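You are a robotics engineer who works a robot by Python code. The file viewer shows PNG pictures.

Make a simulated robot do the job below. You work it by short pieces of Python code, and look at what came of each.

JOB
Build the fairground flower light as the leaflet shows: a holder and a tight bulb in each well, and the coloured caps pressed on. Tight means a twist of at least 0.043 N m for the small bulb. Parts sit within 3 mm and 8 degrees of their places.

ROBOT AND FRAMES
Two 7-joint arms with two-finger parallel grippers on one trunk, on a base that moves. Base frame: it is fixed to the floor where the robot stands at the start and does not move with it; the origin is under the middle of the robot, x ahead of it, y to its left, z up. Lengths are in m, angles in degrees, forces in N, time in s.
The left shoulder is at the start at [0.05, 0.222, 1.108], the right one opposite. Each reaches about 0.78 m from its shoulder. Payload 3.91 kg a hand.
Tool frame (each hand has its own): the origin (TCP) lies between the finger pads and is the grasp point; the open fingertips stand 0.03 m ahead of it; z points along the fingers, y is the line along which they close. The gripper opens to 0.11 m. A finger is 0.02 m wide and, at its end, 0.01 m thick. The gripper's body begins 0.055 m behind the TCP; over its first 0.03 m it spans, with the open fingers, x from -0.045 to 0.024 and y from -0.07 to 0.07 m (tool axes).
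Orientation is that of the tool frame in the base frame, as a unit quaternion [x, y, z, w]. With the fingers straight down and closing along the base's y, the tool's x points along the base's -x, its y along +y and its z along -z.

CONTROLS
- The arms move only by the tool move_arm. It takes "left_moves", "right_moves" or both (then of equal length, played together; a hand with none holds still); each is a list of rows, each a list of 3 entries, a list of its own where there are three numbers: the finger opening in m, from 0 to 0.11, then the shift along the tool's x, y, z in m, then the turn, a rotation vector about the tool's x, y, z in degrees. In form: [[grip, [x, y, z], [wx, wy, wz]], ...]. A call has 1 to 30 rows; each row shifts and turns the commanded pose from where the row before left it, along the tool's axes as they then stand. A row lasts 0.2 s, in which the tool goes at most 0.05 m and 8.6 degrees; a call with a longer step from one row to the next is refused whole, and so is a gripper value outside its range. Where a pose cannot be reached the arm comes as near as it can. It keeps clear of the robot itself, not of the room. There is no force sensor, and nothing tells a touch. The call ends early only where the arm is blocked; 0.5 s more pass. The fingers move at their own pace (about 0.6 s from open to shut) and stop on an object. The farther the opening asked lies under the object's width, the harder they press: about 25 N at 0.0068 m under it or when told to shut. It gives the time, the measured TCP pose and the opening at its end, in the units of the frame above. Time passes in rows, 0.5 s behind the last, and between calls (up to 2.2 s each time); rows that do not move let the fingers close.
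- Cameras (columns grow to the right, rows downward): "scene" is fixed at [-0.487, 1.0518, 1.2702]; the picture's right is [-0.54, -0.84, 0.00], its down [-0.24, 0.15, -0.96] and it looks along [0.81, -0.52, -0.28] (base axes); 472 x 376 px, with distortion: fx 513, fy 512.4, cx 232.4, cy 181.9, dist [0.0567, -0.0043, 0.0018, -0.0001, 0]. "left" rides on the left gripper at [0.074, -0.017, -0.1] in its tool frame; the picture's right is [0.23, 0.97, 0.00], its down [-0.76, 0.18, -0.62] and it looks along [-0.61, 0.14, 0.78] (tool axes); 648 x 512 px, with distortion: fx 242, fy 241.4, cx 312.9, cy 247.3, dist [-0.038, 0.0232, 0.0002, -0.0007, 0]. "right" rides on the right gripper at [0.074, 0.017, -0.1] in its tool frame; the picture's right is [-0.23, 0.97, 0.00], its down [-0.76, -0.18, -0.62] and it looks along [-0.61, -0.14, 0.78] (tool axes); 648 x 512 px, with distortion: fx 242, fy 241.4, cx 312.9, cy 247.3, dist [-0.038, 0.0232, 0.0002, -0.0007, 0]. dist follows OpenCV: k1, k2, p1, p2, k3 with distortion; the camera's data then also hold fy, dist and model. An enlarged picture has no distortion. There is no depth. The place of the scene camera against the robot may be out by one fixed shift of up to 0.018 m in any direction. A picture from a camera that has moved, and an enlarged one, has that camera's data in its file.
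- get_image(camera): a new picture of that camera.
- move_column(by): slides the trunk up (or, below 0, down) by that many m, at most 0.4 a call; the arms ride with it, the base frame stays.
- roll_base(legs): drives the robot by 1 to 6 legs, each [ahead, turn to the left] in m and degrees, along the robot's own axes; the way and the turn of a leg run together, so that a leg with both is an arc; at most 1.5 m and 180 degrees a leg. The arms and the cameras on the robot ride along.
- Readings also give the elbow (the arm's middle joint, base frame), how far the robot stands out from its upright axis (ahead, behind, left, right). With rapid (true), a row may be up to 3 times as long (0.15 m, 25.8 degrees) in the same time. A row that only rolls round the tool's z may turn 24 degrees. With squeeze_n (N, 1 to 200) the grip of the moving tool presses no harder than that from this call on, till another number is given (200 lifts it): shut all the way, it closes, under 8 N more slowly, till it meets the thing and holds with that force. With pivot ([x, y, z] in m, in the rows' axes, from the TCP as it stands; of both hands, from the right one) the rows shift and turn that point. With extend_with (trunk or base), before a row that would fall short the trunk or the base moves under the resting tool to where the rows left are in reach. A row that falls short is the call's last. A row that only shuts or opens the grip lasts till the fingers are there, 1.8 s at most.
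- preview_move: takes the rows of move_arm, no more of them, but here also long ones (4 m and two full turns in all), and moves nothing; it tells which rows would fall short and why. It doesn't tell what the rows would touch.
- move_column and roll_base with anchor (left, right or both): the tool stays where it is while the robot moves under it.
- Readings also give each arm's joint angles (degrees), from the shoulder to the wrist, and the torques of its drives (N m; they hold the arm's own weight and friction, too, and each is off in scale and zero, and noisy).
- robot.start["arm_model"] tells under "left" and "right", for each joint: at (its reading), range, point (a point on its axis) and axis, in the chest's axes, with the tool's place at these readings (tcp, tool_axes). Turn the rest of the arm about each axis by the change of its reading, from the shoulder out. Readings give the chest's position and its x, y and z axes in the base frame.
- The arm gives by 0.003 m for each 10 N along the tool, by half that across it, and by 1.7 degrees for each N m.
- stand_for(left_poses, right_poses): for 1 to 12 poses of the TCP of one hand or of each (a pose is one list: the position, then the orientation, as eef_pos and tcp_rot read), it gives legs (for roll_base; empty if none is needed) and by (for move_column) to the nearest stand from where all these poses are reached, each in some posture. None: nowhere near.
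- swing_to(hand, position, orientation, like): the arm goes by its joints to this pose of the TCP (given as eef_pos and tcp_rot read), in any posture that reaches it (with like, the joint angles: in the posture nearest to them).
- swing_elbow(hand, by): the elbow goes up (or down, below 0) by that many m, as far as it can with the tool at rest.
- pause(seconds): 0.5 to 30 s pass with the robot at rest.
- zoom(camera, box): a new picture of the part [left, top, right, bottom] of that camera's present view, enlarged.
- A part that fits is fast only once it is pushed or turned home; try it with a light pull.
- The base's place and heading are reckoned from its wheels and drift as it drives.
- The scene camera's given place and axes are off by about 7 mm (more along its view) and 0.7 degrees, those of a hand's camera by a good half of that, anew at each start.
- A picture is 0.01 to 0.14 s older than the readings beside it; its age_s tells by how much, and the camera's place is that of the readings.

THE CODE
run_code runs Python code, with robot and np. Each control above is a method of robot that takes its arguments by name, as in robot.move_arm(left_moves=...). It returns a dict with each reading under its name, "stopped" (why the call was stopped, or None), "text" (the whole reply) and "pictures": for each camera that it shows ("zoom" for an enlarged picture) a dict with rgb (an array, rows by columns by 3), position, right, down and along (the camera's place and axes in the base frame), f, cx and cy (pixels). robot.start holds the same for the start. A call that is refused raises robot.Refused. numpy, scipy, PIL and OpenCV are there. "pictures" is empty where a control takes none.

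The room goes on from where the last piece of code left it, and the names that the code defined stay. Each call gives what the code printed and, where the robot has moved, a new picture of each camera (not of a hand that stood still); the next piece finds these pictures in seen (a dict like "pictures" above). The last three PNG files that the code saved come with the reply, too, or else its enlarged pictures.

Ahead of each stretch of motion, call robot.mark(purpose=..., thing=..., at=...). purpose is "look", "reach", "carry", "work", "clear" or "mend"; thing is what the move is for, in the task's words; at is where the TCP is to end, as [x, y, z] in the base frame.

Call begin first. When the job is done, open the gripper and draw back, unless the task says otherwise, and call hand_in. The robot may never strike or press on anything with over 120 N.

Request:
begin()

```text
The code runs in /workdir/runs/start0.
time_s: 0.0
left_eef_pos: [0.3692, 0.4052, 1.0104]
left_tcp_rot: [-0.001, 1.0, 0.0, -0.001]
left_width: 0.1098
left_joint angles: [-17.0, 108.4, 22.6, 107.3, 108.2, -89.2, 23.5]
left_joint torques: [6.18, 8.14, 6.32, -2.48, -0.12, 0.03, 0.0]
left_elbow: [0.0983, 0.5016, 1.1981]
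right_eef_pos: [0.2761, 0.0383, 1.0166]
right_tcp_rot: [-0.001, 1.0, 0.0, 0.001]
right_width: 0.1098
right_joint angles: [91.7, 4.7, -71.6, 112.3, -81.1, 106.4, -70.9]
right_joint torques: [11.02, 0.02, 5.42, -1.66, -0.01, 0.0, -0.01]
right_elbow: [0.3474, -0.2293, 1.121]
trunk travel left (down, up): [-0.35, 0.132]
robot x, y, heading: [-0.0007, -0.0028, 0.3]
stands out: [0.414, 0.293, 0.57, 0.293]
chest position: [-0.0004, 0.0006, 1.1081]
chest axes: [[1.0, 0.0, 0.0], [0.0, 1.0, 0.0], [0.0, 0.0, 1.0]]
at 0 s; pictures: scene, right, left
```

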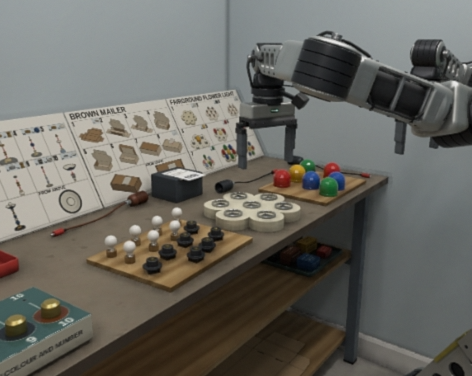

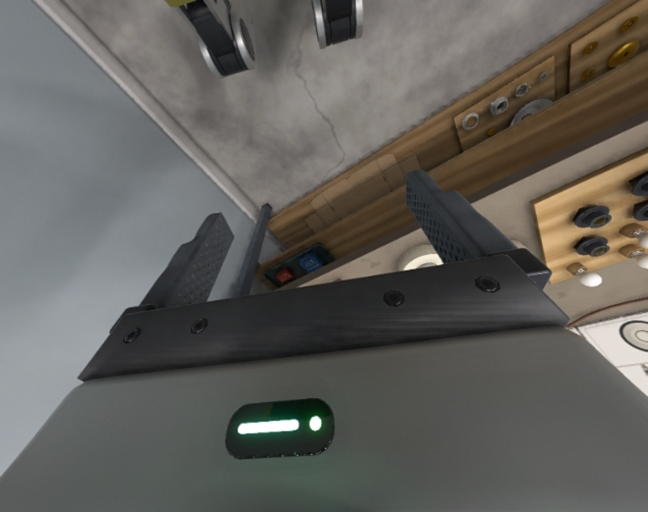

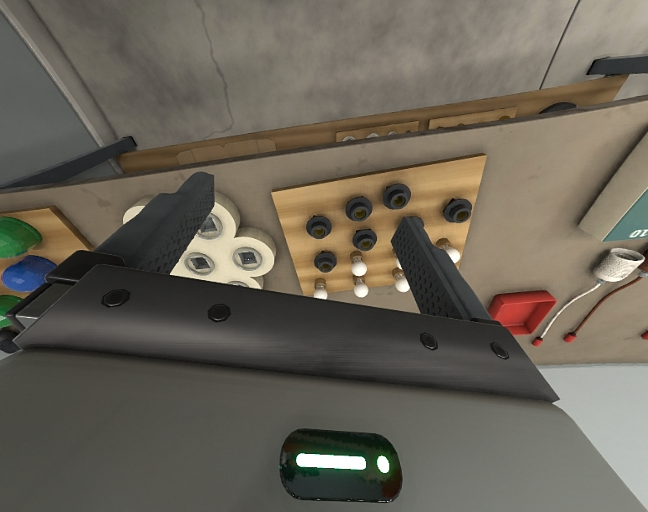

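```python
from PIL import Image
import numpy as np
print({k:(v if not isinstance(v,dict) else '...') for k,v in robot.start.items() if k!='text'})
print(robot.start['arm_model'])
def sv(p,name,scale=1):
    im=Image.fromarray(p['rgb'])
    if scale!=1: im=im.resize((int(im.width*scale),int(im.height*scale)),Image.LANCZOS)
    im.save(name)
z=robot.zoom(camera='scene',box=[165,85,265,180]); print(z['pictures']['zoom']['rgb'].shape); sv(z['pictures']['zoom'],'a.png')
z=robot.zoom(camera='scene',box=[195,145,375,245]); sv(z['pictures']['zoom'],'b.png')
z=robot.zoom(camera='scene',box=[80,195,260,300]); sv(z['pictures']['zoom'],'c.png')
print({k:v for k,v in z['pictures']['zoom'].items() if k!='rgb'})
```

```text
{'stopped': None, 'time_s': 0.0, 'left_eef_pos': [0.3692, 0.4052, 1.0104], 'left_tcp_rot': [-0.001, 1.0, 0.0, -0.001], 'left_width': 0.1098, 'left_joint angles': [-17.0, 108.4, 22.6, 107.3, 108.2, -89.2, 23.5], 'left_joint torques': [6.18, 8.14, 6.32, -2.48, -0.12, 0.03, 0.0], 'left_elbow': [0.0983, 0.5016, 1.1981], 'right_eef_pos': [0.2761, 0.0383, 1.0166], 'right_tcp_rot': [-0.001, 1.0, 0.0, 0.001], 'right_width': 0.1098, 'right_joint angles': [91.7, 4.7, -71.6, 112.3, -81.1, 106.4, -70.9], 'right_joint torques': [11.02, 0.02, 5.42, -1.66, -0.01, 0.0, -0.01], 'right_elbow': [0.3474, -0.2293, 1.121], 'trunk travel left (down, up)': [-0.35, 0.132], 'robot x, y, heading': [-0.0007, -0.0028, 0.3], 'stands out': [0.414, 0.293, 0.57, 0.293], 'chest position': [-0.0004, 0.0006, 1.1081], 'chest axes': [[1.0, 0.0, 0.0], [0.0, 1.0, 0.0], [0.0, 0.0, 1.0]], 'pictures': '...', 'arm_model': '...'}
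{'left': {'at': [-16.97, 108.44, 22.61, 107.26, 108.18, -89.2, 23.5], 'range': [[-66.0, 170.0], [-23.0, 147.0], [-147.0, 147.0], [2.0, 144.0], [-164.0, 164.0], [-115.0, 115.0], [-172.0, 172.0]], 'point': [[0.05, 0.1578, 0.0], [0.05, 0.2222, 0.0], [0.0582, 0.3069, 0.027], [0.0973, 0.5021, 0.0916], [0.1894, 0.4829, 0.0966], [0.3691, 0.405, 0.0938], [0.3691, 0.405, 0.0388]], 'axis': [[0.0, -1.0, 0.0], [0.9564, 0.0, -0.2919], [-0.0923, -0.9487, -0.3025], [0.1121, 0.2919, -0.9498], [-0.9174, 0.3976, 0.0139], [-0.3977, -0.9175, -0.0004], [-0.0002, -0.0004, 1.0]], 'slides': [False, False, False, False, False, False, False], 'tcp': [0.3692, 0.4051, -0.0962], 'tool_axes': [[-1.0, -0.0011, -0.0002], [-0.0011, 1.0, 0.0004], [0.0002, 0.0004, -1.0]]}, 'right': {'at': [91.75, 4.74, -71.61, 112.29, -81.14, 106.43, -70.95], 'range': [[-66.0, 170.0], [-23.0, 147.0], [-147.0, 147.0], [2.0, 144.0], [-164.0, 164.0], [-115.0, 115.0], [-172.0, 172.0]], 'point': [[0.05, -0.1578, 0.0], [0.05, -0.2222, 0.0], [0.1389, -0.2296, 0.0027], [0.3478, -0.2279, 0.0154], [0.3378, -0.1388, 0.0444], [0.2763, 0.0387, 0.0997], [0.2763, 0.0387, 0.0447]], 'axis': [[0.0, -1.0, 0.0], [0.0305, 0.0, -0.9995], [0.9961, -0.0827, 0.0304], [-0.0551, -0.3144, 0.9477], [-0.3142, 0.9064, 0.2825], [-0.9449, -0.3273, -0.0009], [0.001, -0.0001, -1.0]], 'slides': [False, False, False, False, False, False, False], 'tcp': [0.2765, 0.0387, -0.0903], 'tool_axes': [[-1.0, -0.0009, -0.001], [-0.0009, 1.0, -0.0001], [0.001, -0.0001, -1.0]]}}
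(376, 472, 3)
{'position': array([-0.487 ,  1.0518,  1.2702]), 'right': array([-0.5405, -0.8414,  0.    ]), 'down': array([-0.2361,  0.1517, -0.9598]), 'along': array([ 0.8076, -0.5187, -0.2806]), 'f': 1351.1, 'cx': 399.3, 'cy': 15.8, 'age_s': 0.079}
at 0 s; pictures: a.png, b.png, c.png
```

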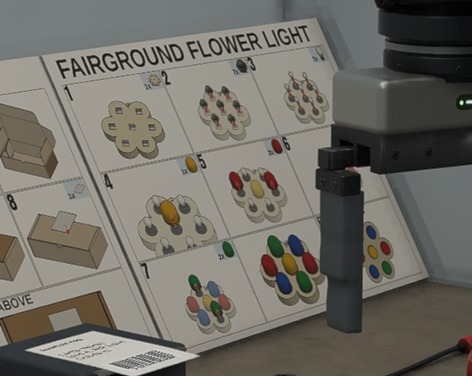

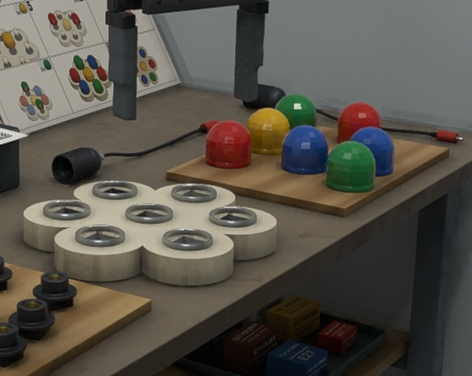

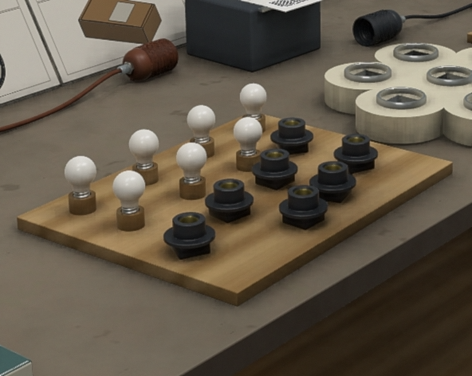

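```python
def zm(cam,box,name,scale=2):
    z=robot.zoom(camera=cam,box=box); p=z['pictures']['zoom']; sv(p,name,scale); return p
zm('scene',[168,95,240,135],'a.png')
zm('scene',[178,120,248,175],'b.png')
zm('left',[260,140,500,320],'c.png',1.6)
```

```text
at 0 s; pictures: a.png, b.png, c.png
```

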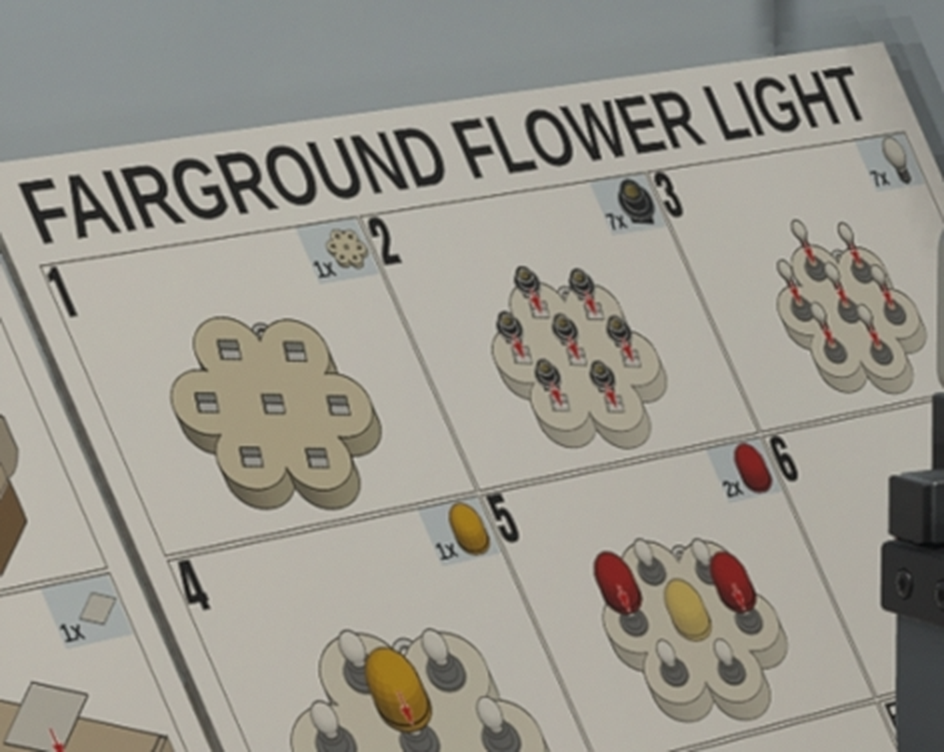

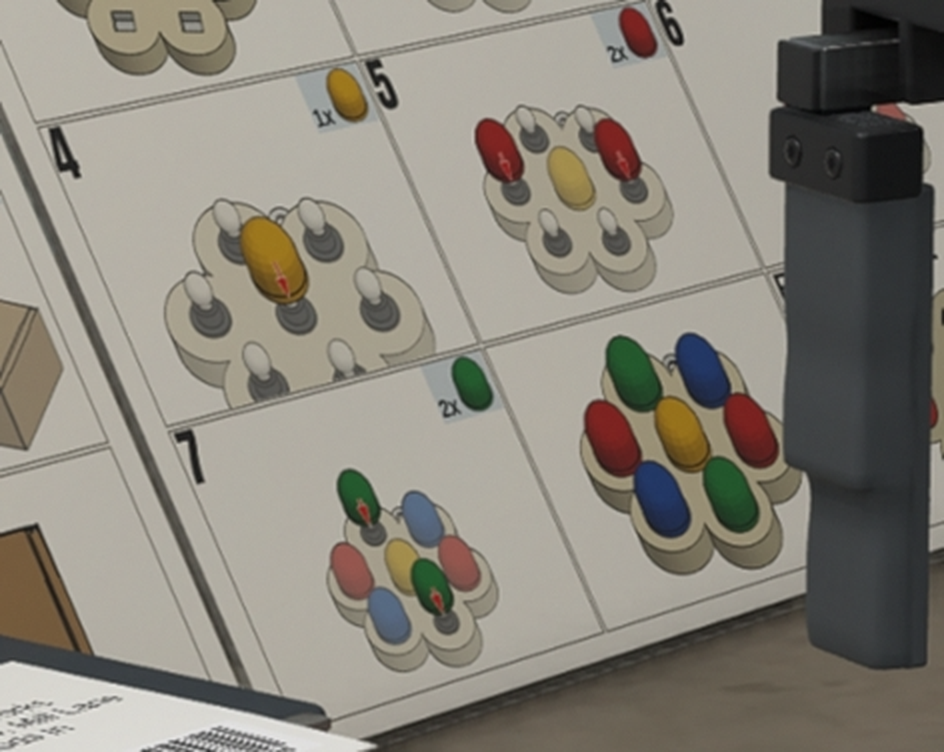

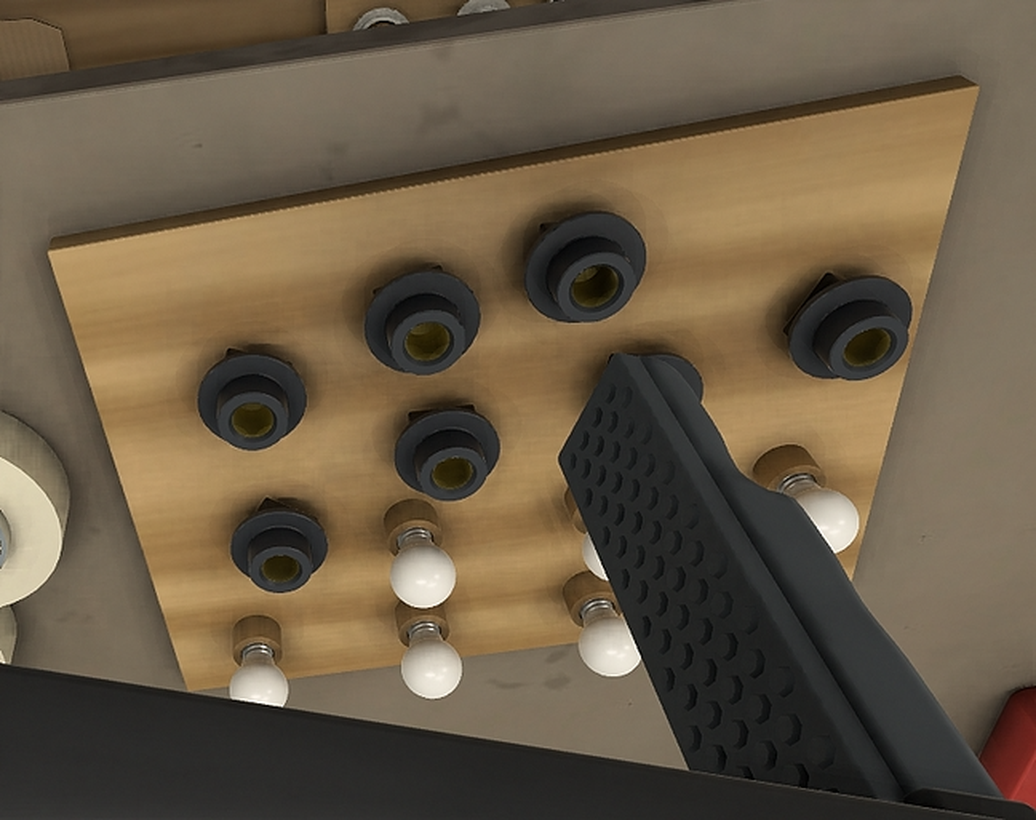

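```python
zm('scene',[198,180,308,240],'a.png')
zm('left',[110,170,290,310],'b.png',1.6)
zm('scene',[215,100,275,175],'c.png')
```

```text
at 0 s; pictures: a.png, b.png, c.png
```

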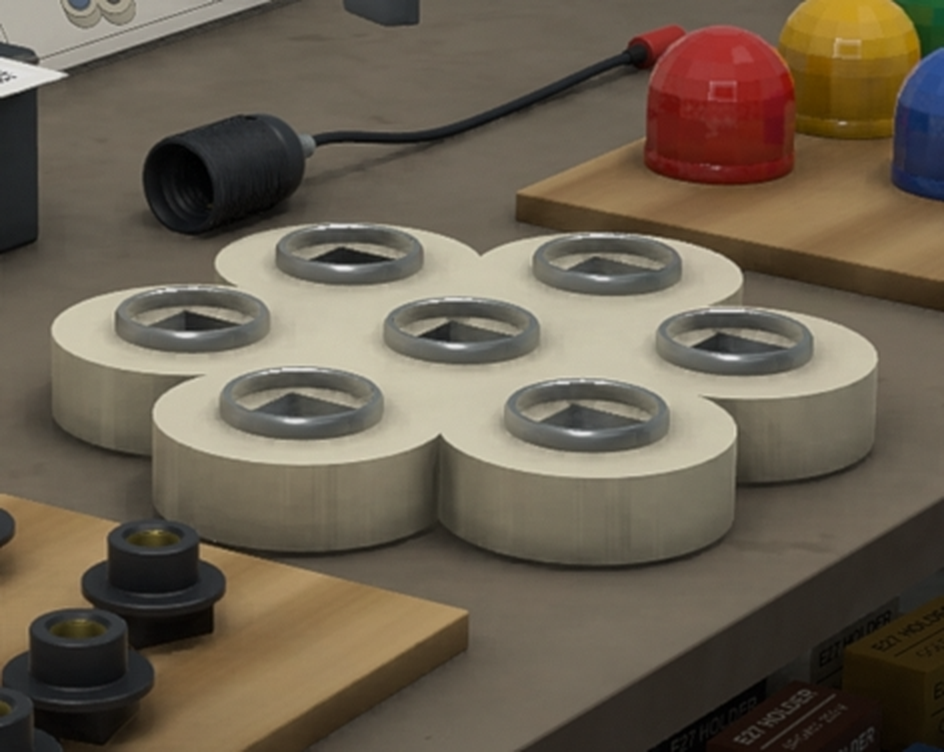

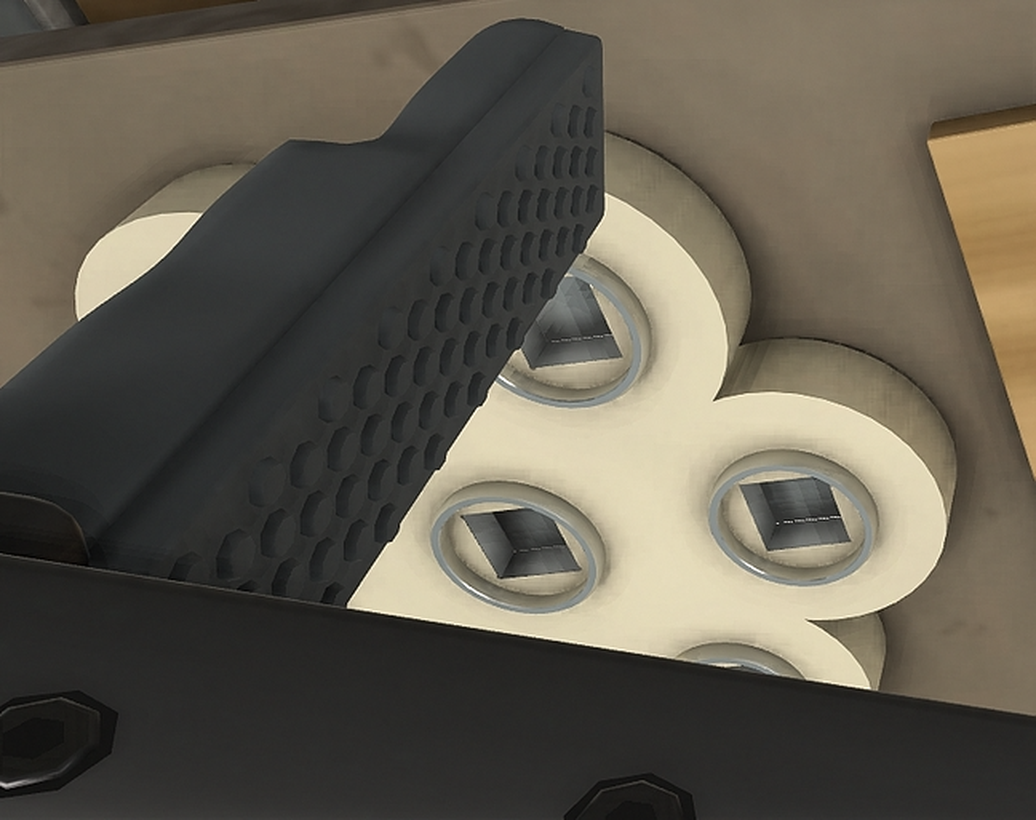

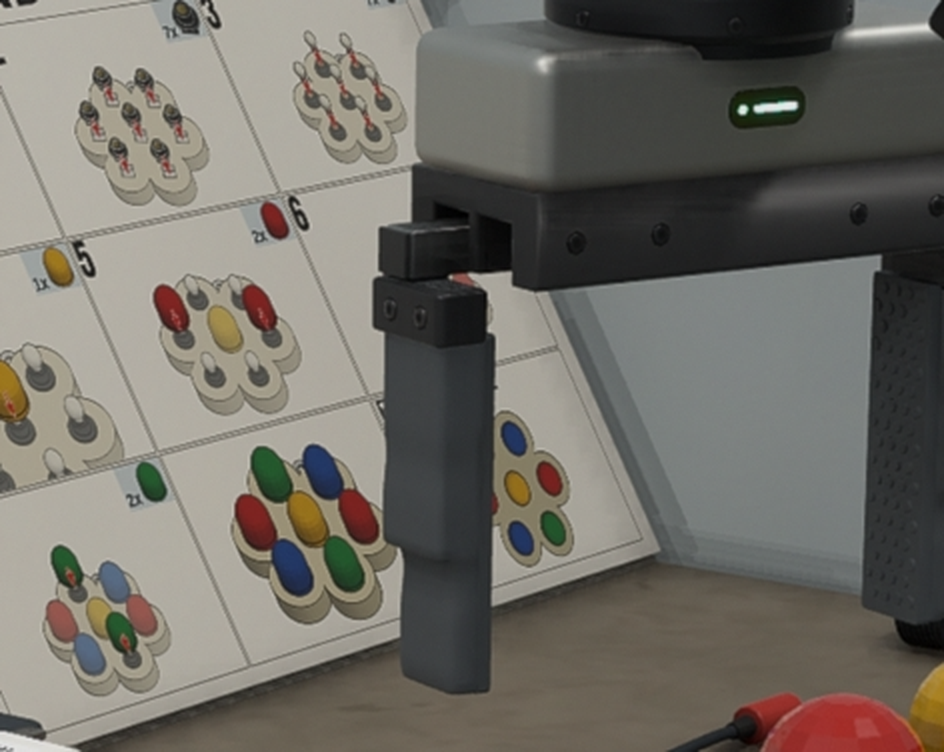

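```python
import cv2
from scipy.spatial.transform import Rotation as Rot
for c,p in robot.start['pictures'].items():
    print(c,{k:v for k,v in p.items() if k!='rgb'})
print(seen.keys() if 'seen' in globals() else None)
```

```text
scene {'position': array([-0.487 ,  1.0518,  1.2702]), 'right': array([-0.5405, -0.8414,  0.    ]), 'down': array([-0.2361,  0.1517, -0.9598]), 'along': array([ 0.8076, -0.5187, -0.2806]), 'f': 513.0, 'cx': 232.4, 'cy': 181.9, 'fy': 512.4, 'dist': array([ 0.0567, -0.0043,  0.0018, -0.0001,  0.    ]), 'model': 'radial', 'age_s': 0.079}
right {'position': array([0.2045, 0.0548, 1.1179]), 'right': array([ 2.265e-01,  9.740e-01, -2.000e-04]), 'down': array([ 0.7607, -0.1768,  0.6246]), 'along': array([ 0.6083, -0.1417, -0.781 ]), 'f': 242.0, 'cx': 312.9, 'cy': 247.3, 'fy': 241.4, 'dist': array([-0.038 ,  0.0232,  0.0002, -0.0007,  0.    ]), 'model': 'radial', 'age_s': 0.086}
left {'position': array([0.2951, 0.3897, 1.1113]), 'right': array([-2.302e-01,  9.732e-01, -5.000e-04]), 'down': array([0.7608, 0.1802, 0.6235]), 'along': array([ 0.6069,  0.1432, -0.7818]), 'f': 242.0, 'cx': 312.9, 'cy': 247.3, 'fy': 241.4, 'dist': array([-0.038 ,  0.0232,  0.0002, -0.0007,  0.    ]), 'model': 'radial', 'age_s': 0.095}
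dict_keys(['scene', 'right', 'left'])
at 0 s; pictures: none, as the robot has not moved
```

```python
def camR(p):
    R=np.stack([p['right'],p['down'],p['along']],1).astype(float)
    u,s,vt=np.linalg.svd(R); return u@vt
def Kd(p):
    K=np.array([[p['f'],0,p['cx']],[0,p.get('fy',p['f']),p['cy']],[0,0,1.]])
    return K,np.array(p.get('dist',np.zeros(5)),float)
def ray(p,uv):
    K,d=Kd(p)
    n=cv2.undistortPoints(np.array([[uv]],float),K,d)[0,0]
    v=camR(p)@np.array([n[0],n[1],1.]); return np.array(p['position'],float),v/np.linalg.norm(v)
def proj(p,X):
    K,d=Kd(p); X=np.atleast_2d(X).astype(float)
    Xc=(X-p['position'])@camR(p)
    uv,_=cv2.projectPoints(Xc,np.zeros(3),np.zeros(3),K,d); return uv[:,0]
def onz(p,uv,z):
    o,v=ray(p,uv); return o+v*(z-o[2])/v[2]
def tri(obs):
    A=np.zeros((3,3));b=np.zeros(3);rs=[ray(p,uv) for p,uv in obs]
    for o,v in rs:
        M=np.eye(3)-np.outer(v,v);A+=M;b+=M@o
    X=np.linalg.solve(A,b)
    return X,[np.linalg.norm(np.cross(X-o,v)) for o,v in rs]
def topview(p,z,x0,x1,y0,y1,res=0.0005):
    # image up = +x, image left = +y
    xs=np.arange(x1,x0,-res); ys=np.arange(y1,y0,-res)
    X,Y=np.meshgrid(xs,ys,indexing='ij')
    P=np.stack([X,Y,np.full_like(X,z)],-1).reshape(-1,3)
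    K,d=Kd(p); Xc=(P-p['position'])@camR(p)
    xn=Xc[:,0]/Xc[:,2]; yn=Xc[:,1]/Xc[:,2]; r2=xn*xn+yn*yn
    rad=1+d[0]*r2+d[1]*r2**2+d[4]*r2**3
    xd=xn*rad+2*d[2]*xn*yn+d[3]*(r2+2*xn*xn); yd=yn*rad+d[2]*(r2+2*yn*yn)+2*d[3]*xn*yn
    u=(K[0,0]*xd+K[0,2]).reshape(X.shape).astype(np.float32); v=(K[1,1]*yd+K[1,2]).reshape(X.shape).astype(np.float32)
    return cv2.remap(p['rgb'],u,v,cv2.INTER_CUBIC)
np.set_printoptions(precision=4,suppress=True,linewidth=160)
S1=robot.zoom(camera='scene',box=[198,180,308,240])['pictures']['zoom']
S2=robot.zoom(camera='scene',box=[80,195,260,300])['pictures']['zoom']
L1=robot.zoom(camera='left',box=[110,170,290,310])['pictures']['zoom']
L2=robot.zoom(camera='left',box=[260,140,500,320])['pictures']['zoom']
print(L1['rgb'].shape,L2['rgb'].shape)
h=lambda u,v:( (u+.5)/2-.5,(v+.5)/2-.5)
l=lambda u,v:((u+.5)/1.6-.5,(v+.5)/1.6-.5)
print('tray corner near-right',tri([(S1,h(467,611)),(L2,l(49,252))]))
print('tray corner near-left',tri([(S2,(238,293)),(L2,l(978,87))]))
print('tray corner far-right',tri([(S2,(263,113)),(L2,l(188,690))]))
print('notch',tri([(S1,h(440,434)),(L1,l(714,401))]))
print('holder a',tri([(S2,(356,138)),(L2,l(253,420))]))
print('holder b',tri([(S2,(292,122)),(L2,l(281,569))]))
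print('holder c',tri([(S2,(188,219)),(L2,l(868,346))]))
print('bulb',tri([(S2,(253,97)),(L2,l(259,686))]))
print('bulb',tri([(S2,(248,131)),(L2,l(423,575))]))
print('bulb',tri([(S2,(201,120)),(L2,l(431,668))]))
```

```text
(513, 648, 3) (513, 648, 3)
tray corner near-right (array([0.469 , 0.3713, 0.7832]), [np.float64(0.007201142836546186), np.float64(0.007201142836546467)])
tray corner near-left (array([0.3474, 0.6523, 0.7791]), [np.float64(0.008334310622554847), np.float64(0.008334310622555113)])
tray corner far-right (array([0.6833, 0.4632, 0.7823]), [np.float64(0.003958352200169849), np.float64(0.00395835220016997)])
notch (array([0.554 , 0.3227, 0.8006]), [np.float64(0.00714433039362958), np.float64(0.007144330393629397)])
holder a (array([0.5057, 0.4531, 0.8096]), [np.float64(0.008414959654684027), np.float64(0.00841495965468379)])
holder b (array([0.5768, 0.4824, 0.8075]), [np.float64(0.008324068900889211), np.float64(0.008324068900889067)])
holder c (array([0.4295, 0.6548, 0.8065]), [np.float64(0.00963831977921263), np.float64(0.009638319779212774)])
bulb (array([0.6441, 0.4899, 0.8129]), [np.float64(0.008714226614617689), np.float64(0.008714226614617768)])
bulb (array([0.5608, 0.5369, 0.8146]), [np.float64(0.008453283829716213), np.float64(0.008453283829716206)])
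bulb (array([0.6146, 0.5602, 0.8127]), [np.float64(0.008115250067761757), np.float64(0.008115250067761787)])
at 0 s; pictures: 012_zoom.png, 013_zoom.png, 014_zoom.png
```

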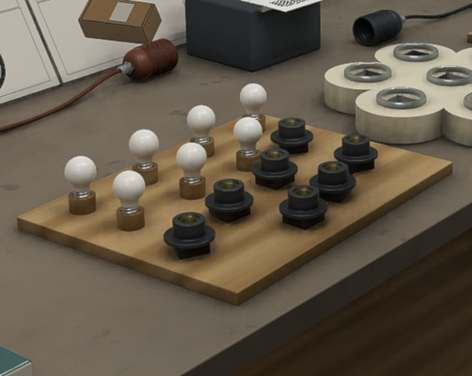

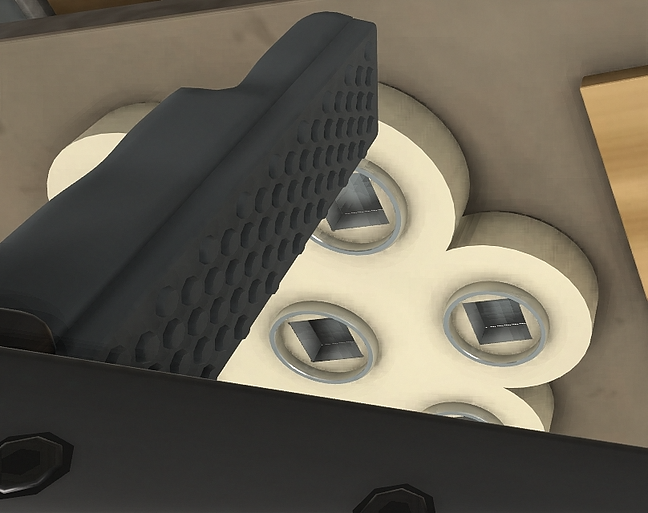

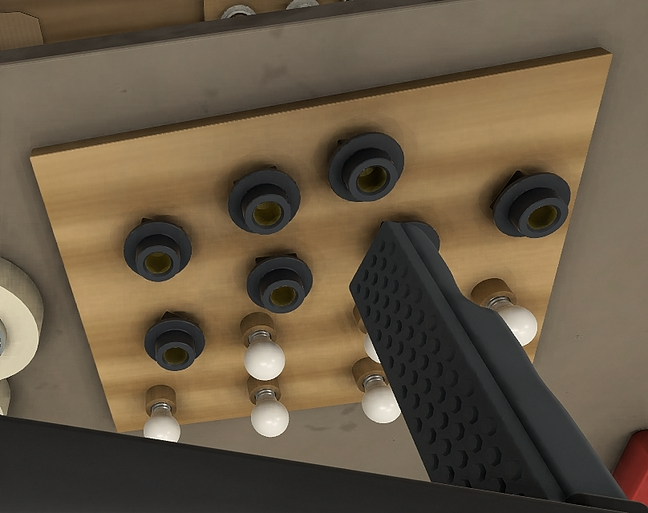

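```python
R1=zm('right',[500,130,648,300],'a.png',1.6)
S3=zm('scene',[135,212,205,278],'b.png')
S4=zm('scene',[95,205,165,270],'c.png')
```

```text
at 0 s; pictures: a.png, b.png, c.png
```

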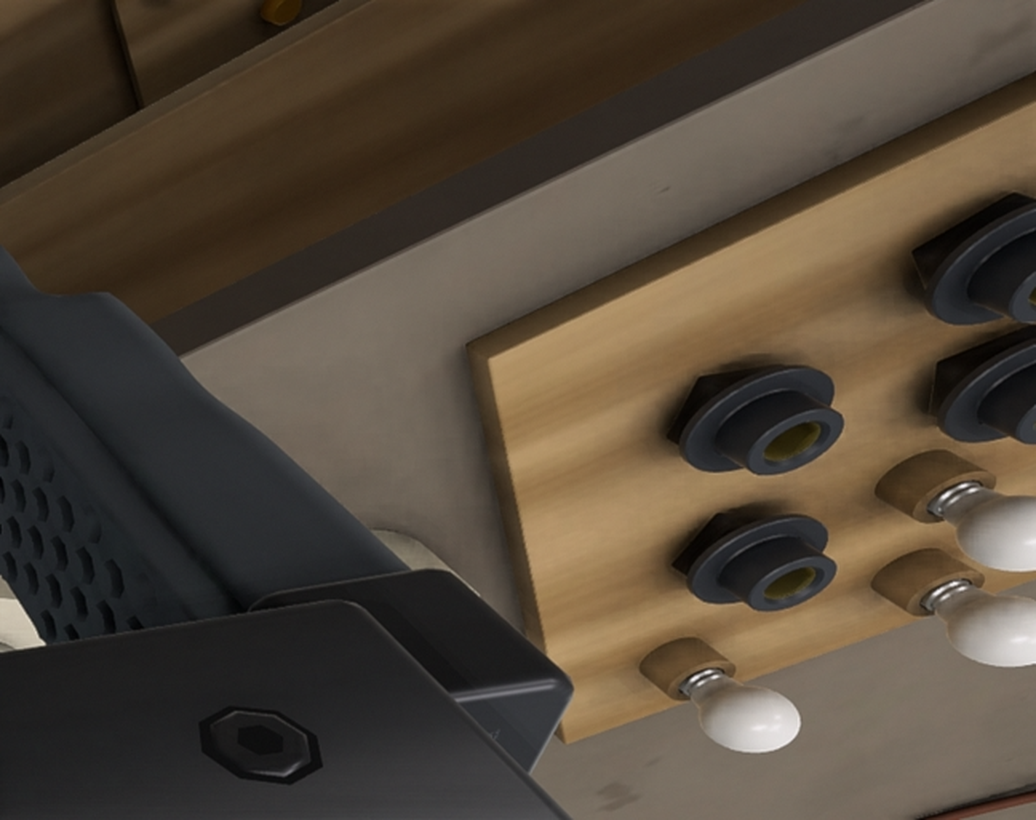

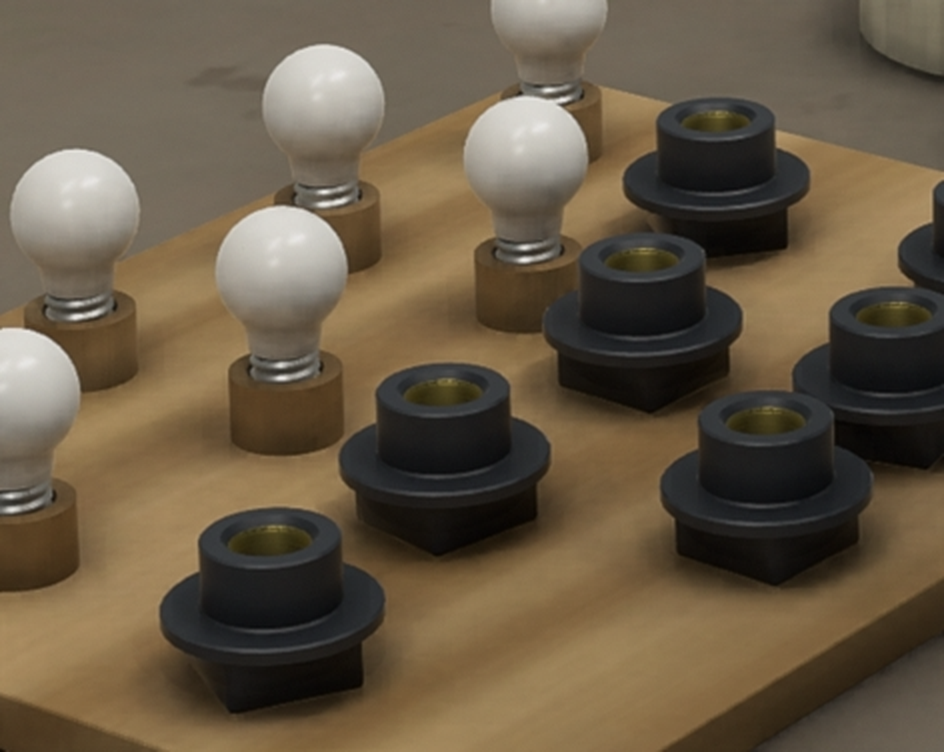

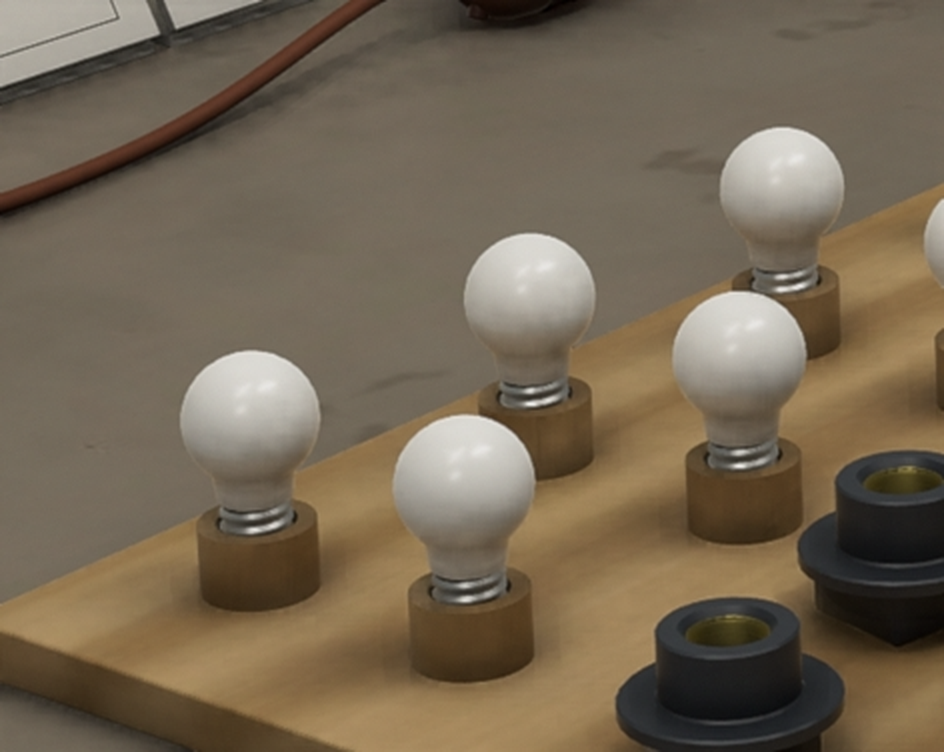

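```python
from scipy.optimize import least_squares
print(tri([(R1,l(490,358)),(L2,l(49,252))]))
print(tri([(R1,l(567,742)),(L2,l(188,690))]))
print(tri([(R1,l(795,441)),(L2,l(253,420))]))
print(tri([(R1,l(793,582)),(L2,l(281,569))]))
print(tri([(R1,l(750,716)),(L2,l(259,686))]))
print(S3['f'],S4['f'],S1['f'])
for X,px,nm,P in [([0.4295,0.6548,0.8],(385-160)/2,'flange',S3),([0.4295,0.6548,0.8],(342-199)/2,'neck',S3),([0.4295,0.6548,0.8],(312-230)/2,'bore',S3),([0.5608,0.5369,0.8146],(588-464)/2,'bulb',S3),([0.5608,0.5369,0.8146],(562-496)/2,'thread',S3),([0.5608,0.5369,0.8146],(582-475)/2,'cup',S3),([0.6,0.28,0.8],(540-384)/2,'ring',S1),([0.72,0.13,0.8],(795-645)/2,'cap',S1)]:
    d=(np.array(X)-P['position'])@P['along']; print(nm,px*d/P['f'])
```

```text
(array([0.4698, 0.3655, 0.7698]), [np.float64(0.000356815311418488), np.float64(0.00035681531141848276)])
(array([0.6886, 0.4632, 0.7709]), [np.float64(0.001744468650036135), np.float64(0.001744468650036304)])
(array([0.5057, 0.4496, 0.797 ]), [np.float64(0.0004022277394972661), np.float64(0.00040222773949727197)])
(array([0.5753, 0.4795, 0.7971]), [np.float64(0.0011192318273830456), np.float64(0.0011192318273829647)])
(array([0.6394, 0.4862, 0.8054]), [np.float64(0.0011284984945168336), np.float64(0.001128498494516848)])
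2929.2 2973.7 2202.7
flange 0.041403142410897174
neck 0.02631399717670354
bore 0.015089145234193638
bulb 0.026269849358186534
thread 0.01398233917451864
cup 0.022668337752628703
ring 0.04993430537068144
cap 0.05396271553093931
at 0 s; pictures: none, as the robot has not moved
```

```python
S5=zm('scene',[255,150,370,215],'a.png')
def adj(p,dx):
    q=dict(p); R=Rot.from_rotvec(dx[3:]).as_matrix()@camR(p)
    q['position']=np.array(p['position'])+dx[:3]; q['right'],q['down'],q['along']=R[:,0],R[:,1],R[:,2]; return q
pts={
 'tr_nr':[('s',S1,h(467,611)),('l',L2,l(49,252)),('r',R1,l(490,358))],
 'tr_nl':[('s',S2,(238,293)),('l',L2,l(978,87))],
 'tr_fr':[('s',S3,h(603,86)),('l',L2,l(188,690)),('r',R1,l(567,742))],
 'notch':[('s',S1,h(440,434)),('l',L1,l(714,401))],
 'Ha':[('s',S1,h(154,536)),('l',L2,l(253,420)),('r',R1,l(795,441))],
 'Hb':[('s',S3,h(716,117)),('l',L2,l(281,569)),('r',R1,l(793,582))],
 'Hc':[('s',S3,h(270,535)),('l',L2,l(869,346))],
 'Hd':[('s',S3,h(766,416)),('l',L2,l(595,286))],
 'He':[('s',S3,h(894,310)),('l',L2,l(427,342))],
 'Hf':[('s',S3,h(642,255)),('l',L2,l(452,472))],
 'Ba':[('s',S3,h(549,10)),('l',L2,l(259,683)),('r',R1,l(750,716))],
 'Bb':[('s',S3,h(526,158)),('l',L2,l(423,575))],
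 'Bc':[('s',S3,h(323,104)),('l',L2,l(431,667))],
 'Bd':[('s',S4,h(530,298)),('l',L2,l(611,644))],
 'Be':[('s',S4,h(464,484)),('l',L2,l(824,520))],
}
names=list(pts); X0=np.array([tri([(p,uv) for c,p,uv in pts[n]])[0] for n in names])
def res(x):
    d={'s':x[:6],'l':x[6:12],'r':x[12:18]}; X=x[18:].reshape(-1,3); r=[]
    for n,Xi in zip(names,X):
        for c,p,uv in pts[n]:
            r+=list((proj(adj(p,d[c]),Xi)[0]-uv)/1.5)
    r+=list(d['s'][:3]/0.012)+list(d['s'][3:]/0.007)
    for c in 'lr': r+=list(d[c][:3]/0.0025)+list(d[c][3:]/0.004)
    return np.array(r)
s=least_squares(res,np.r_[np.zeros(18),X0.ravel()])
print(s.cost,s.x[:18].reshape(3,6))
for n,X in zip(names,s.x[18:].reshape(-1,3)): print(n,X)
dS=s.x[:6]; dL=s.x[6:12]
zf=s.x[18:].reshape(-1,3)[3,2]
for n,uv in dict(c=(461,319),a=(301,392),b=(587,403),d=(735,330),e=(606,254),f=(349,245),g=(192,308)).items():
    print(n,onz(adj(S1,dS),h(*uv),zf+0.006))
print('Hg',onz(adj(S3,dS),h(443,388),0.798))
print('Bf',onz(adj(S3,dS),h(282,270),0.806),'Bg',onz(adj(S4,dS),h(250,419),0.806))
```

```text
44.164585268912305 [[-0.0149 -0.0105 -0.0239 -0.0028 -0.0093  0.0038]
 [ 0.0005  0.0002  0.0001  0.001   0.0033 -0.0024]
 [ 0.0001  0.0002  0.0009  0.0023  0.0019 -0.0009]]
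tr_nr [0.4688 0.366  0.7709]
tr_nl [0.3426 0.6504 0.7705]
tr_fr [0.6773 0.4572 0.7747]
notch [0.5559 0.3159 0.7886]
Ha [0.5043 0.449  0.7992]
Hb [0.5737 0.4786 0.7997]
Hc [0.4247 0.6511 0.7995]
Hd [0.4251 0.5476 0.799 ]
He [0.4583 0.5001 0.7991]
Hf [0.5107 0.5296 0.7997]
Ba [0.6386 0.4863 0.8067]
Bb [0.5571 0.5332 0.8072]
Bc [0.6093 0.5561 0.8076]
Bd [0.5777 0.6262 0.8075]
Be [0.4936 0.6738 0.8078]
c [0.6315 0.2564 0.7946]
a [0.5984 0.3399 0.7946]
b [0.5413 0.271  0.7946]
d [0.5734 0.1879 0.7946]
e [0.6635 0.1737 0.7946]
f [0.7205 0.2422 0.7946]
g [0.6896 0.3245 0.7946]
Hg [0.4737 0.5929 0.798 ]
Bf [0.5293 0.6018 0.806 ] Bg [0.5507 0.6952 0.806 ]
at 0 s; pictures: a.png
```

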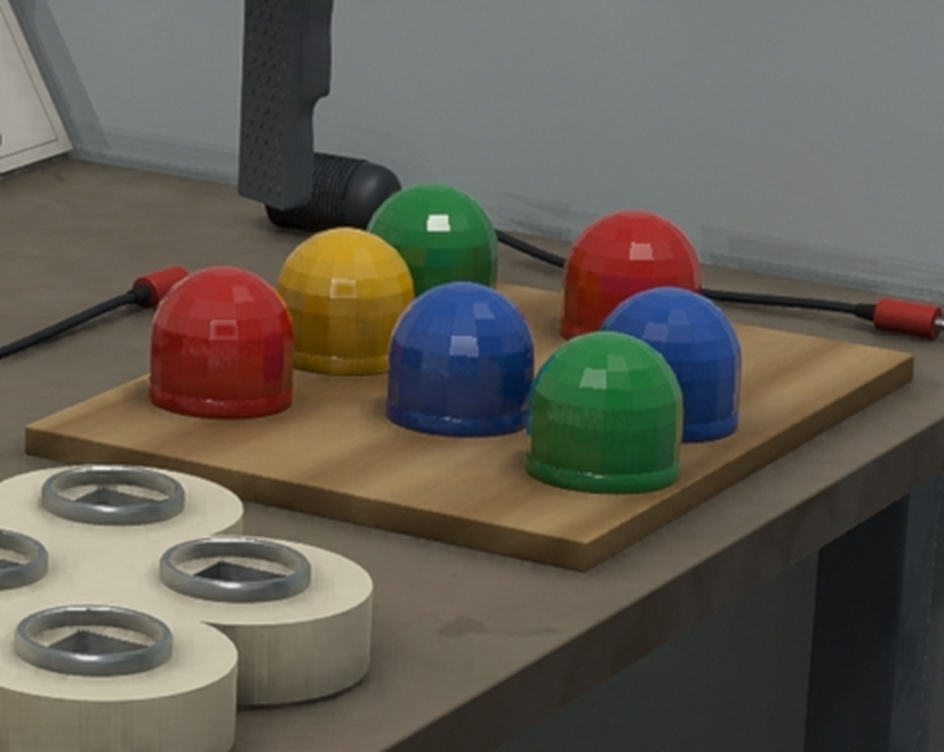

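```python
S5a=adj(S5,dS)
caps0={'R1':(221,394),'Y':(345,352),'B1':(461,411),'G1':(603,467),'B2':(672,418),'R2':(630,324),'G2':(432,300)}
th=np.radians(23.5); U=np.array([np.cos(th),np.sin(th)]); V=np.array([-np.sin(th),np.cos(th)])
uvf=lambda X:np.array([X[:2]@U,X[:2]@V])
for n,uv in caps0.items():
    X=onz(S5a,h(*uv),0.772); print(n,X,uvf(X))
for uv in [(27,428),(584,545),(912,354)]:
    X=onz(S5a,h(*uv),0.772); print('tray',X,uvf(X))
for uv in [(400,745),(940,420)]:
    X=onz(S5a,h(*uv),0.760); print('edge',X,uvf(X))
Ls=robot.start['pictures']['left']
for uv in [(50,184),(320,146),(600,102)]:
    X=onz(Ls,uv,0.760); print('edge',X,uvf(X))
for n,X in zip(names,s.x[18:].reshape(-1,3)): print(n,uvf(X))
for n,uv in dict(c=(461,319),a=(301,392),b=(587,403),d=(735,330),e=(606,254),f=(349,245),g=(192,308)).items():
    print(n,uvf(onz(adj(S1,dS),h(*uv),zf+0.006)))
Ss=robot.start['pictures']['scene']
Image.fromarray(topview(adj(Ss,dS),0.77,0.2,1.1,-0.4,1.0,0.0014)).save('a.png')
Image.fromarray(topview(adj(L1,dL),zf,0.48,0.78,0.1,0.42,0.0004)).save('b.png')
```

```text
R1 [0.7985 0.019  0.772 ] [ 0.7399 -0.301 ]
Y [ 0.8207 -0.0637  0.772 ] [ 0.7272 -0.3857]
B1 [ 0.7269 -0.0462  0.772 ] [ 0.6482 -0.3322]
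G1 [ 0.6393 -0.0412  0.772 ] [ 0.5698 -0.2927]
B2 [ 0.6739 -0.1097  0.772 ] [ 0.5742 -0.3693]
R2 [ 0.7891 -0.1948  0.772 ] [ 0.6459 -0.4933]
G2 [ 0.8663 -0.1502  0.772 ] [ 0.7346 -0.4831]
tray [0.8018 0.1128 0.772 ] [ 0.7802 -0.2163]
tray [0.5716 0.0303 0.772 ] [ 0.5363 -0.2001]
tray [ 0.6892 -0.2601  0.772 ] [ 0.5283 -0.5134]
edge [0.476  0.1961 0.76  ] [ 0.5147 -0.01  ]
edge [ 0.6423 -0.2278  0.76  ] [ 0.4982 -0.4651]
edge [0.5391 0.0293 0.76  ] [ 0.5061 -0.1881]
edge [0.3888 0.4219 0.76  ] [0.5248 0.2319]
edge [0.2579 0.7502 0.76  ] [0.5357 0.5851]
tr_nr [0.5759 0.1487]
tr_nl [0.5735 0.4598]
tr_fr [0.8034 0.1492]
notch [0.6358 0.068 ]
Ha [0.6415 0.2107]
Hb [0.717  0.2102]
Hc [0.6491 0.4278]
Hd [0.6082 0.3327]
He [0.6198 0.2759]
Hf [0.6796 0.2821]
Ba [0.7795 0.1914]
Bb [0.7235 0.2668]
Bc [0.7805 0.267 ]
Bd [0.7795 0.3439]
Be [0.7214 0.4211]
c [ 0.6813 -0.0167]
a [0.6843 0.0731]
b [0.6045 0.0327]
d [ 0.6008 -0.0563]
e [ 0.6777 -0.1053]
f [ 0.7573 -0.0652]
g [0.7618 0.0226]
at 0 s; pictures: a.png, b.png
```

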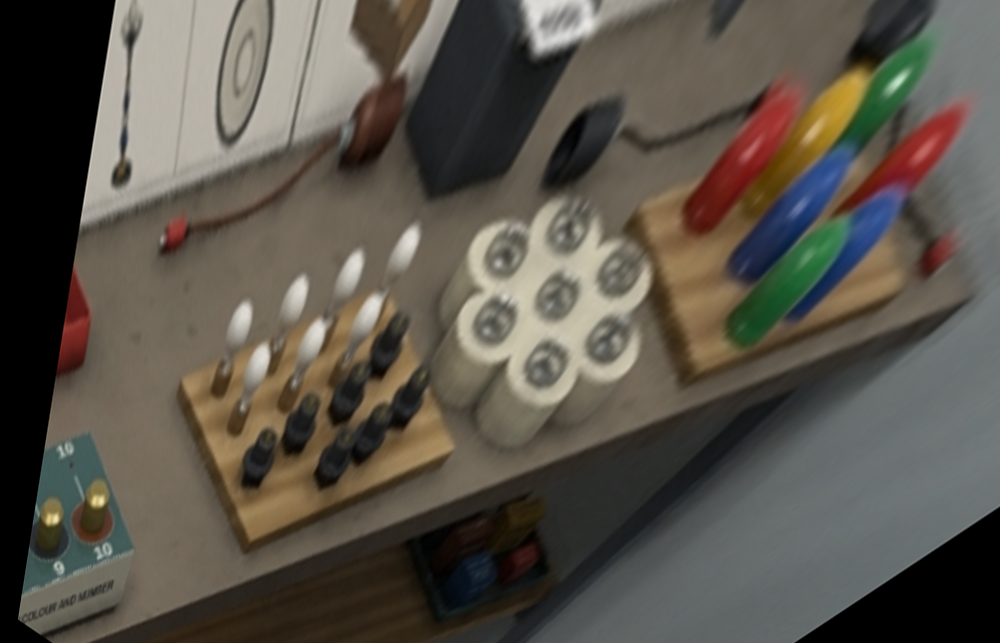

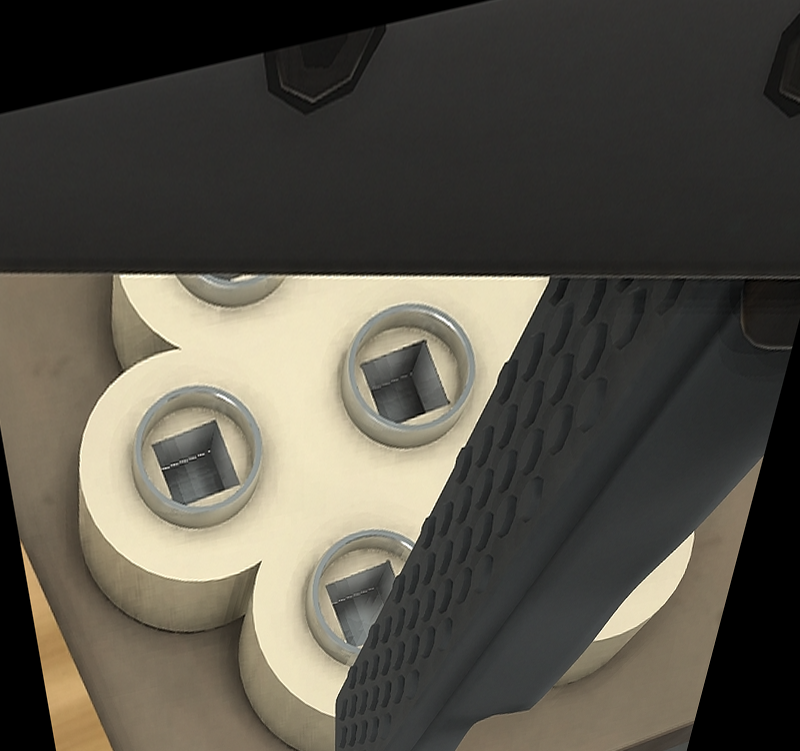

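```python
Rs=robot.start['pictures']['right']
for uv in [(250,215),(40,10),(265,300)]:
    print('floor',onz(Rs,uv,0.0))
for uv in [(228,70),(338,42)]:
    print('wheel',onz(Rs,uv,0.05))
zm('right',[130,0,400,110],'a.png',1.3)
zm('scene',[330,250,472,376],'b.png',1.5)
def Rtool(yaw):
    # fingers down; yaw=0: closing along base y, camera on the robot's side
    return Rot.from_euler('z',yaw,degrees=True)*Rot.from_quat([0,1,0,0])
def pose(x,y,z,yaw): return [x,y,z]+list(Rtool(yaw).as_quat())
P=[pose(0.6386,0.4863,0.81,21),pose(0.551,0.695,0.81,21),pose(0.551,0.695,0.88,21),pose(0.7205,0.242,0.80,21),pose(0.7205,0.242,0.9,21),pose(0.66,0.17,0.9,21),pose(0.425,0.65,0.8,21),pose(0.425,0.547,0.8,21),pose(0.69,0.32,0.9,21)]
r=robot.stand_for(left_poses=P); print(r['text'])
```

```text
floor [ 0.7826 -0.4258  0.    ]
floor [-0.0954 -0.7894  0.    ]
floor [ 1.4711 -0.5936  0.    ]
wheel [ 0.1706 -0.2504  0.05  ]
wheel [0.1841 0.1472 0.05  ]
legs: [[0.0, 33.7], [0.2704, 0.0], [0.0, -33.7]]
by: 0.0
at 0 s; pictures: scene, a.png, b.png
```

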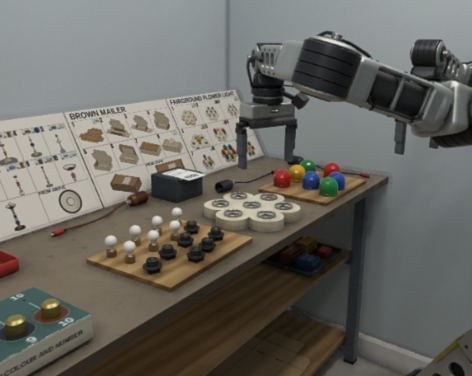

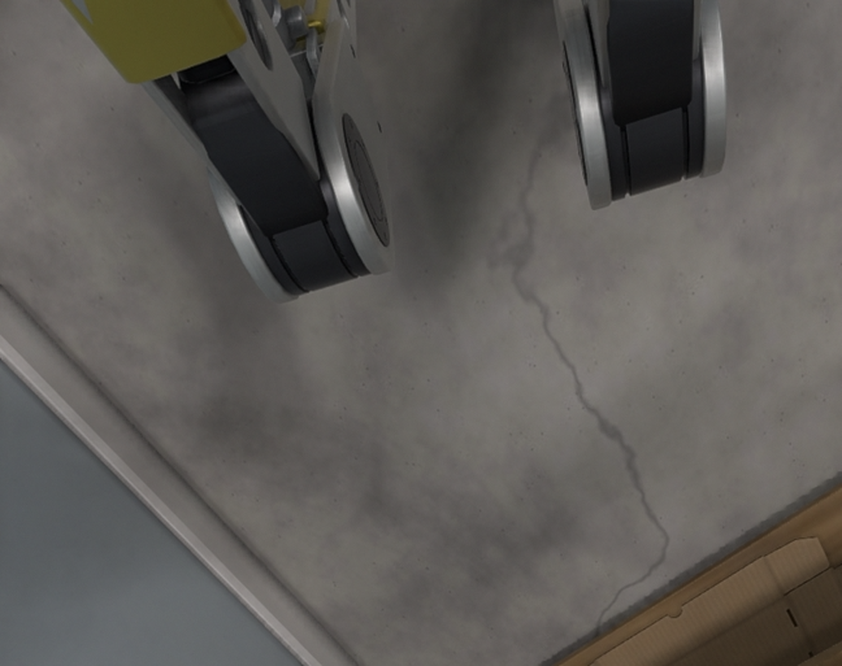

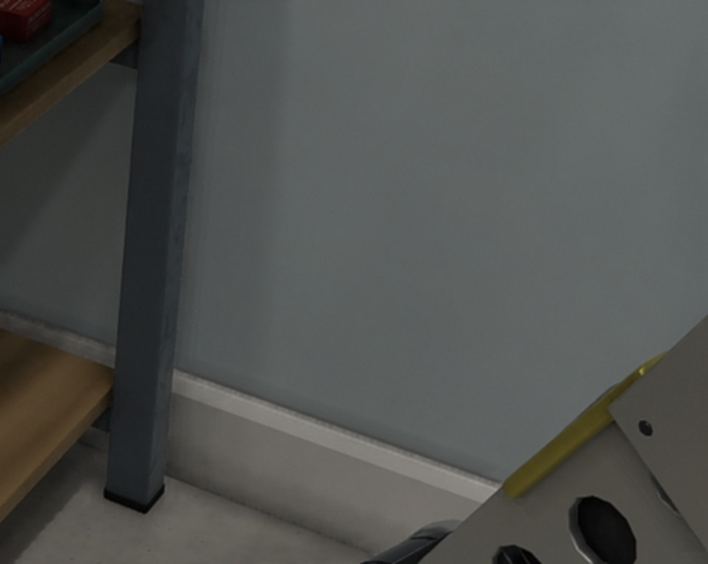

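```python
robot.mark(purpose='reach',thing='holders and flower light',at=[0.563,0.448,1.01])
r=robot.roll_base(legs=[[0.1,25],[0.1,-25]])
print(r['text']); st=r
```

```text
time_s: 3.3
left_eef_pos: [0.5546, 0.4498, 1.0115]
left_tcp_rot: [-0.003, 1.0, 0.0, 0.0]
left_width: 0.1098
left_joint angles: [-17.0, 108.4, 22.5, 107.3, 108.2, -89.1, 23.5]
left_joint torques: [6.38, 7.84, 6.36, -2.45, -0.1, 0.05, 0.02]
left_elbow: [0.2842, 0.5469, 1.1973]
right_eef_pos: [0.4649, 0.0844, 1.0172]
right_tcp_rot: [-0.003, 1.0, 0.0, 0.001]
right_width: 0.1098
right_joint angles: [91.7, 4.7, -71.6, 112.3, -81.1, 106.4, -70.9]
right_joint torques: [11.95, -0.23, 5.2, -1.65, 0.0, -0.05, 0.01]
right_elbow: [0.5381, -0.1813, 1.1229]
trunk travel left (down, up): [-0.35, 0.132]
robot x, y, heading: [0.1883, 0.0424, 0.4]
stands out: [0.414, 0.293, 0.57, 0.293]
chest position: [0.1884, 0.0441, 1.1078]
chest axes: [[1.0, 0.0048, 0.0001], [-0.0048, 1.0, -0.0001], [-0.0001, 0.0001, 1.0]]
at 3 s; pictures: scene, right, left
```

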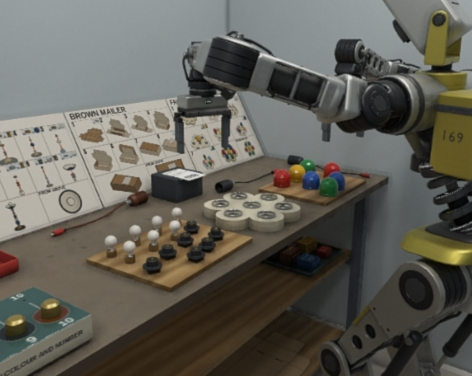

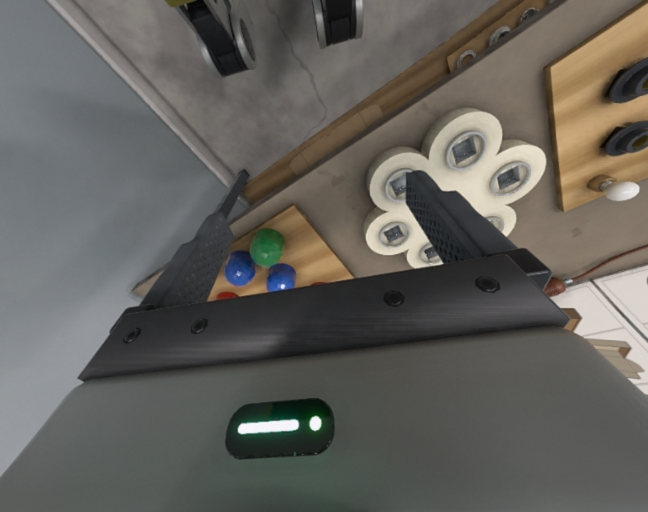

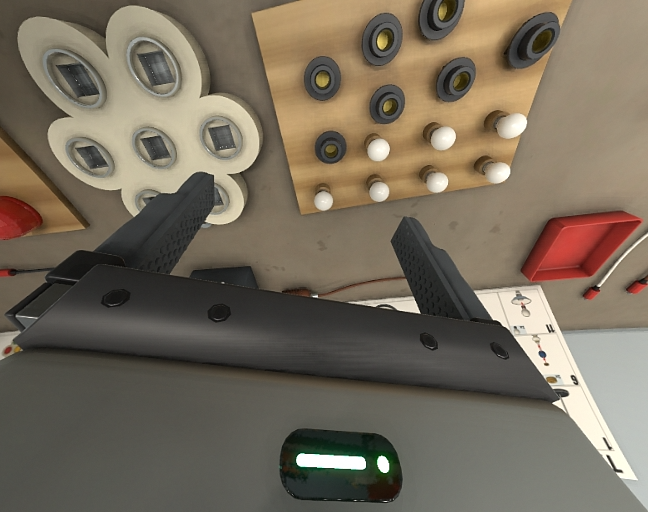

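```python
zm('scene',[205,90,270,170],'a.png')
LA1=zm('left',[10,0,280,230],'b.png',1.6)
RA1=zm('right',[350,95,560,280],'c.png',1.6)
```

```text
at 3 s; pictures: a.png, b.png, c.png
```

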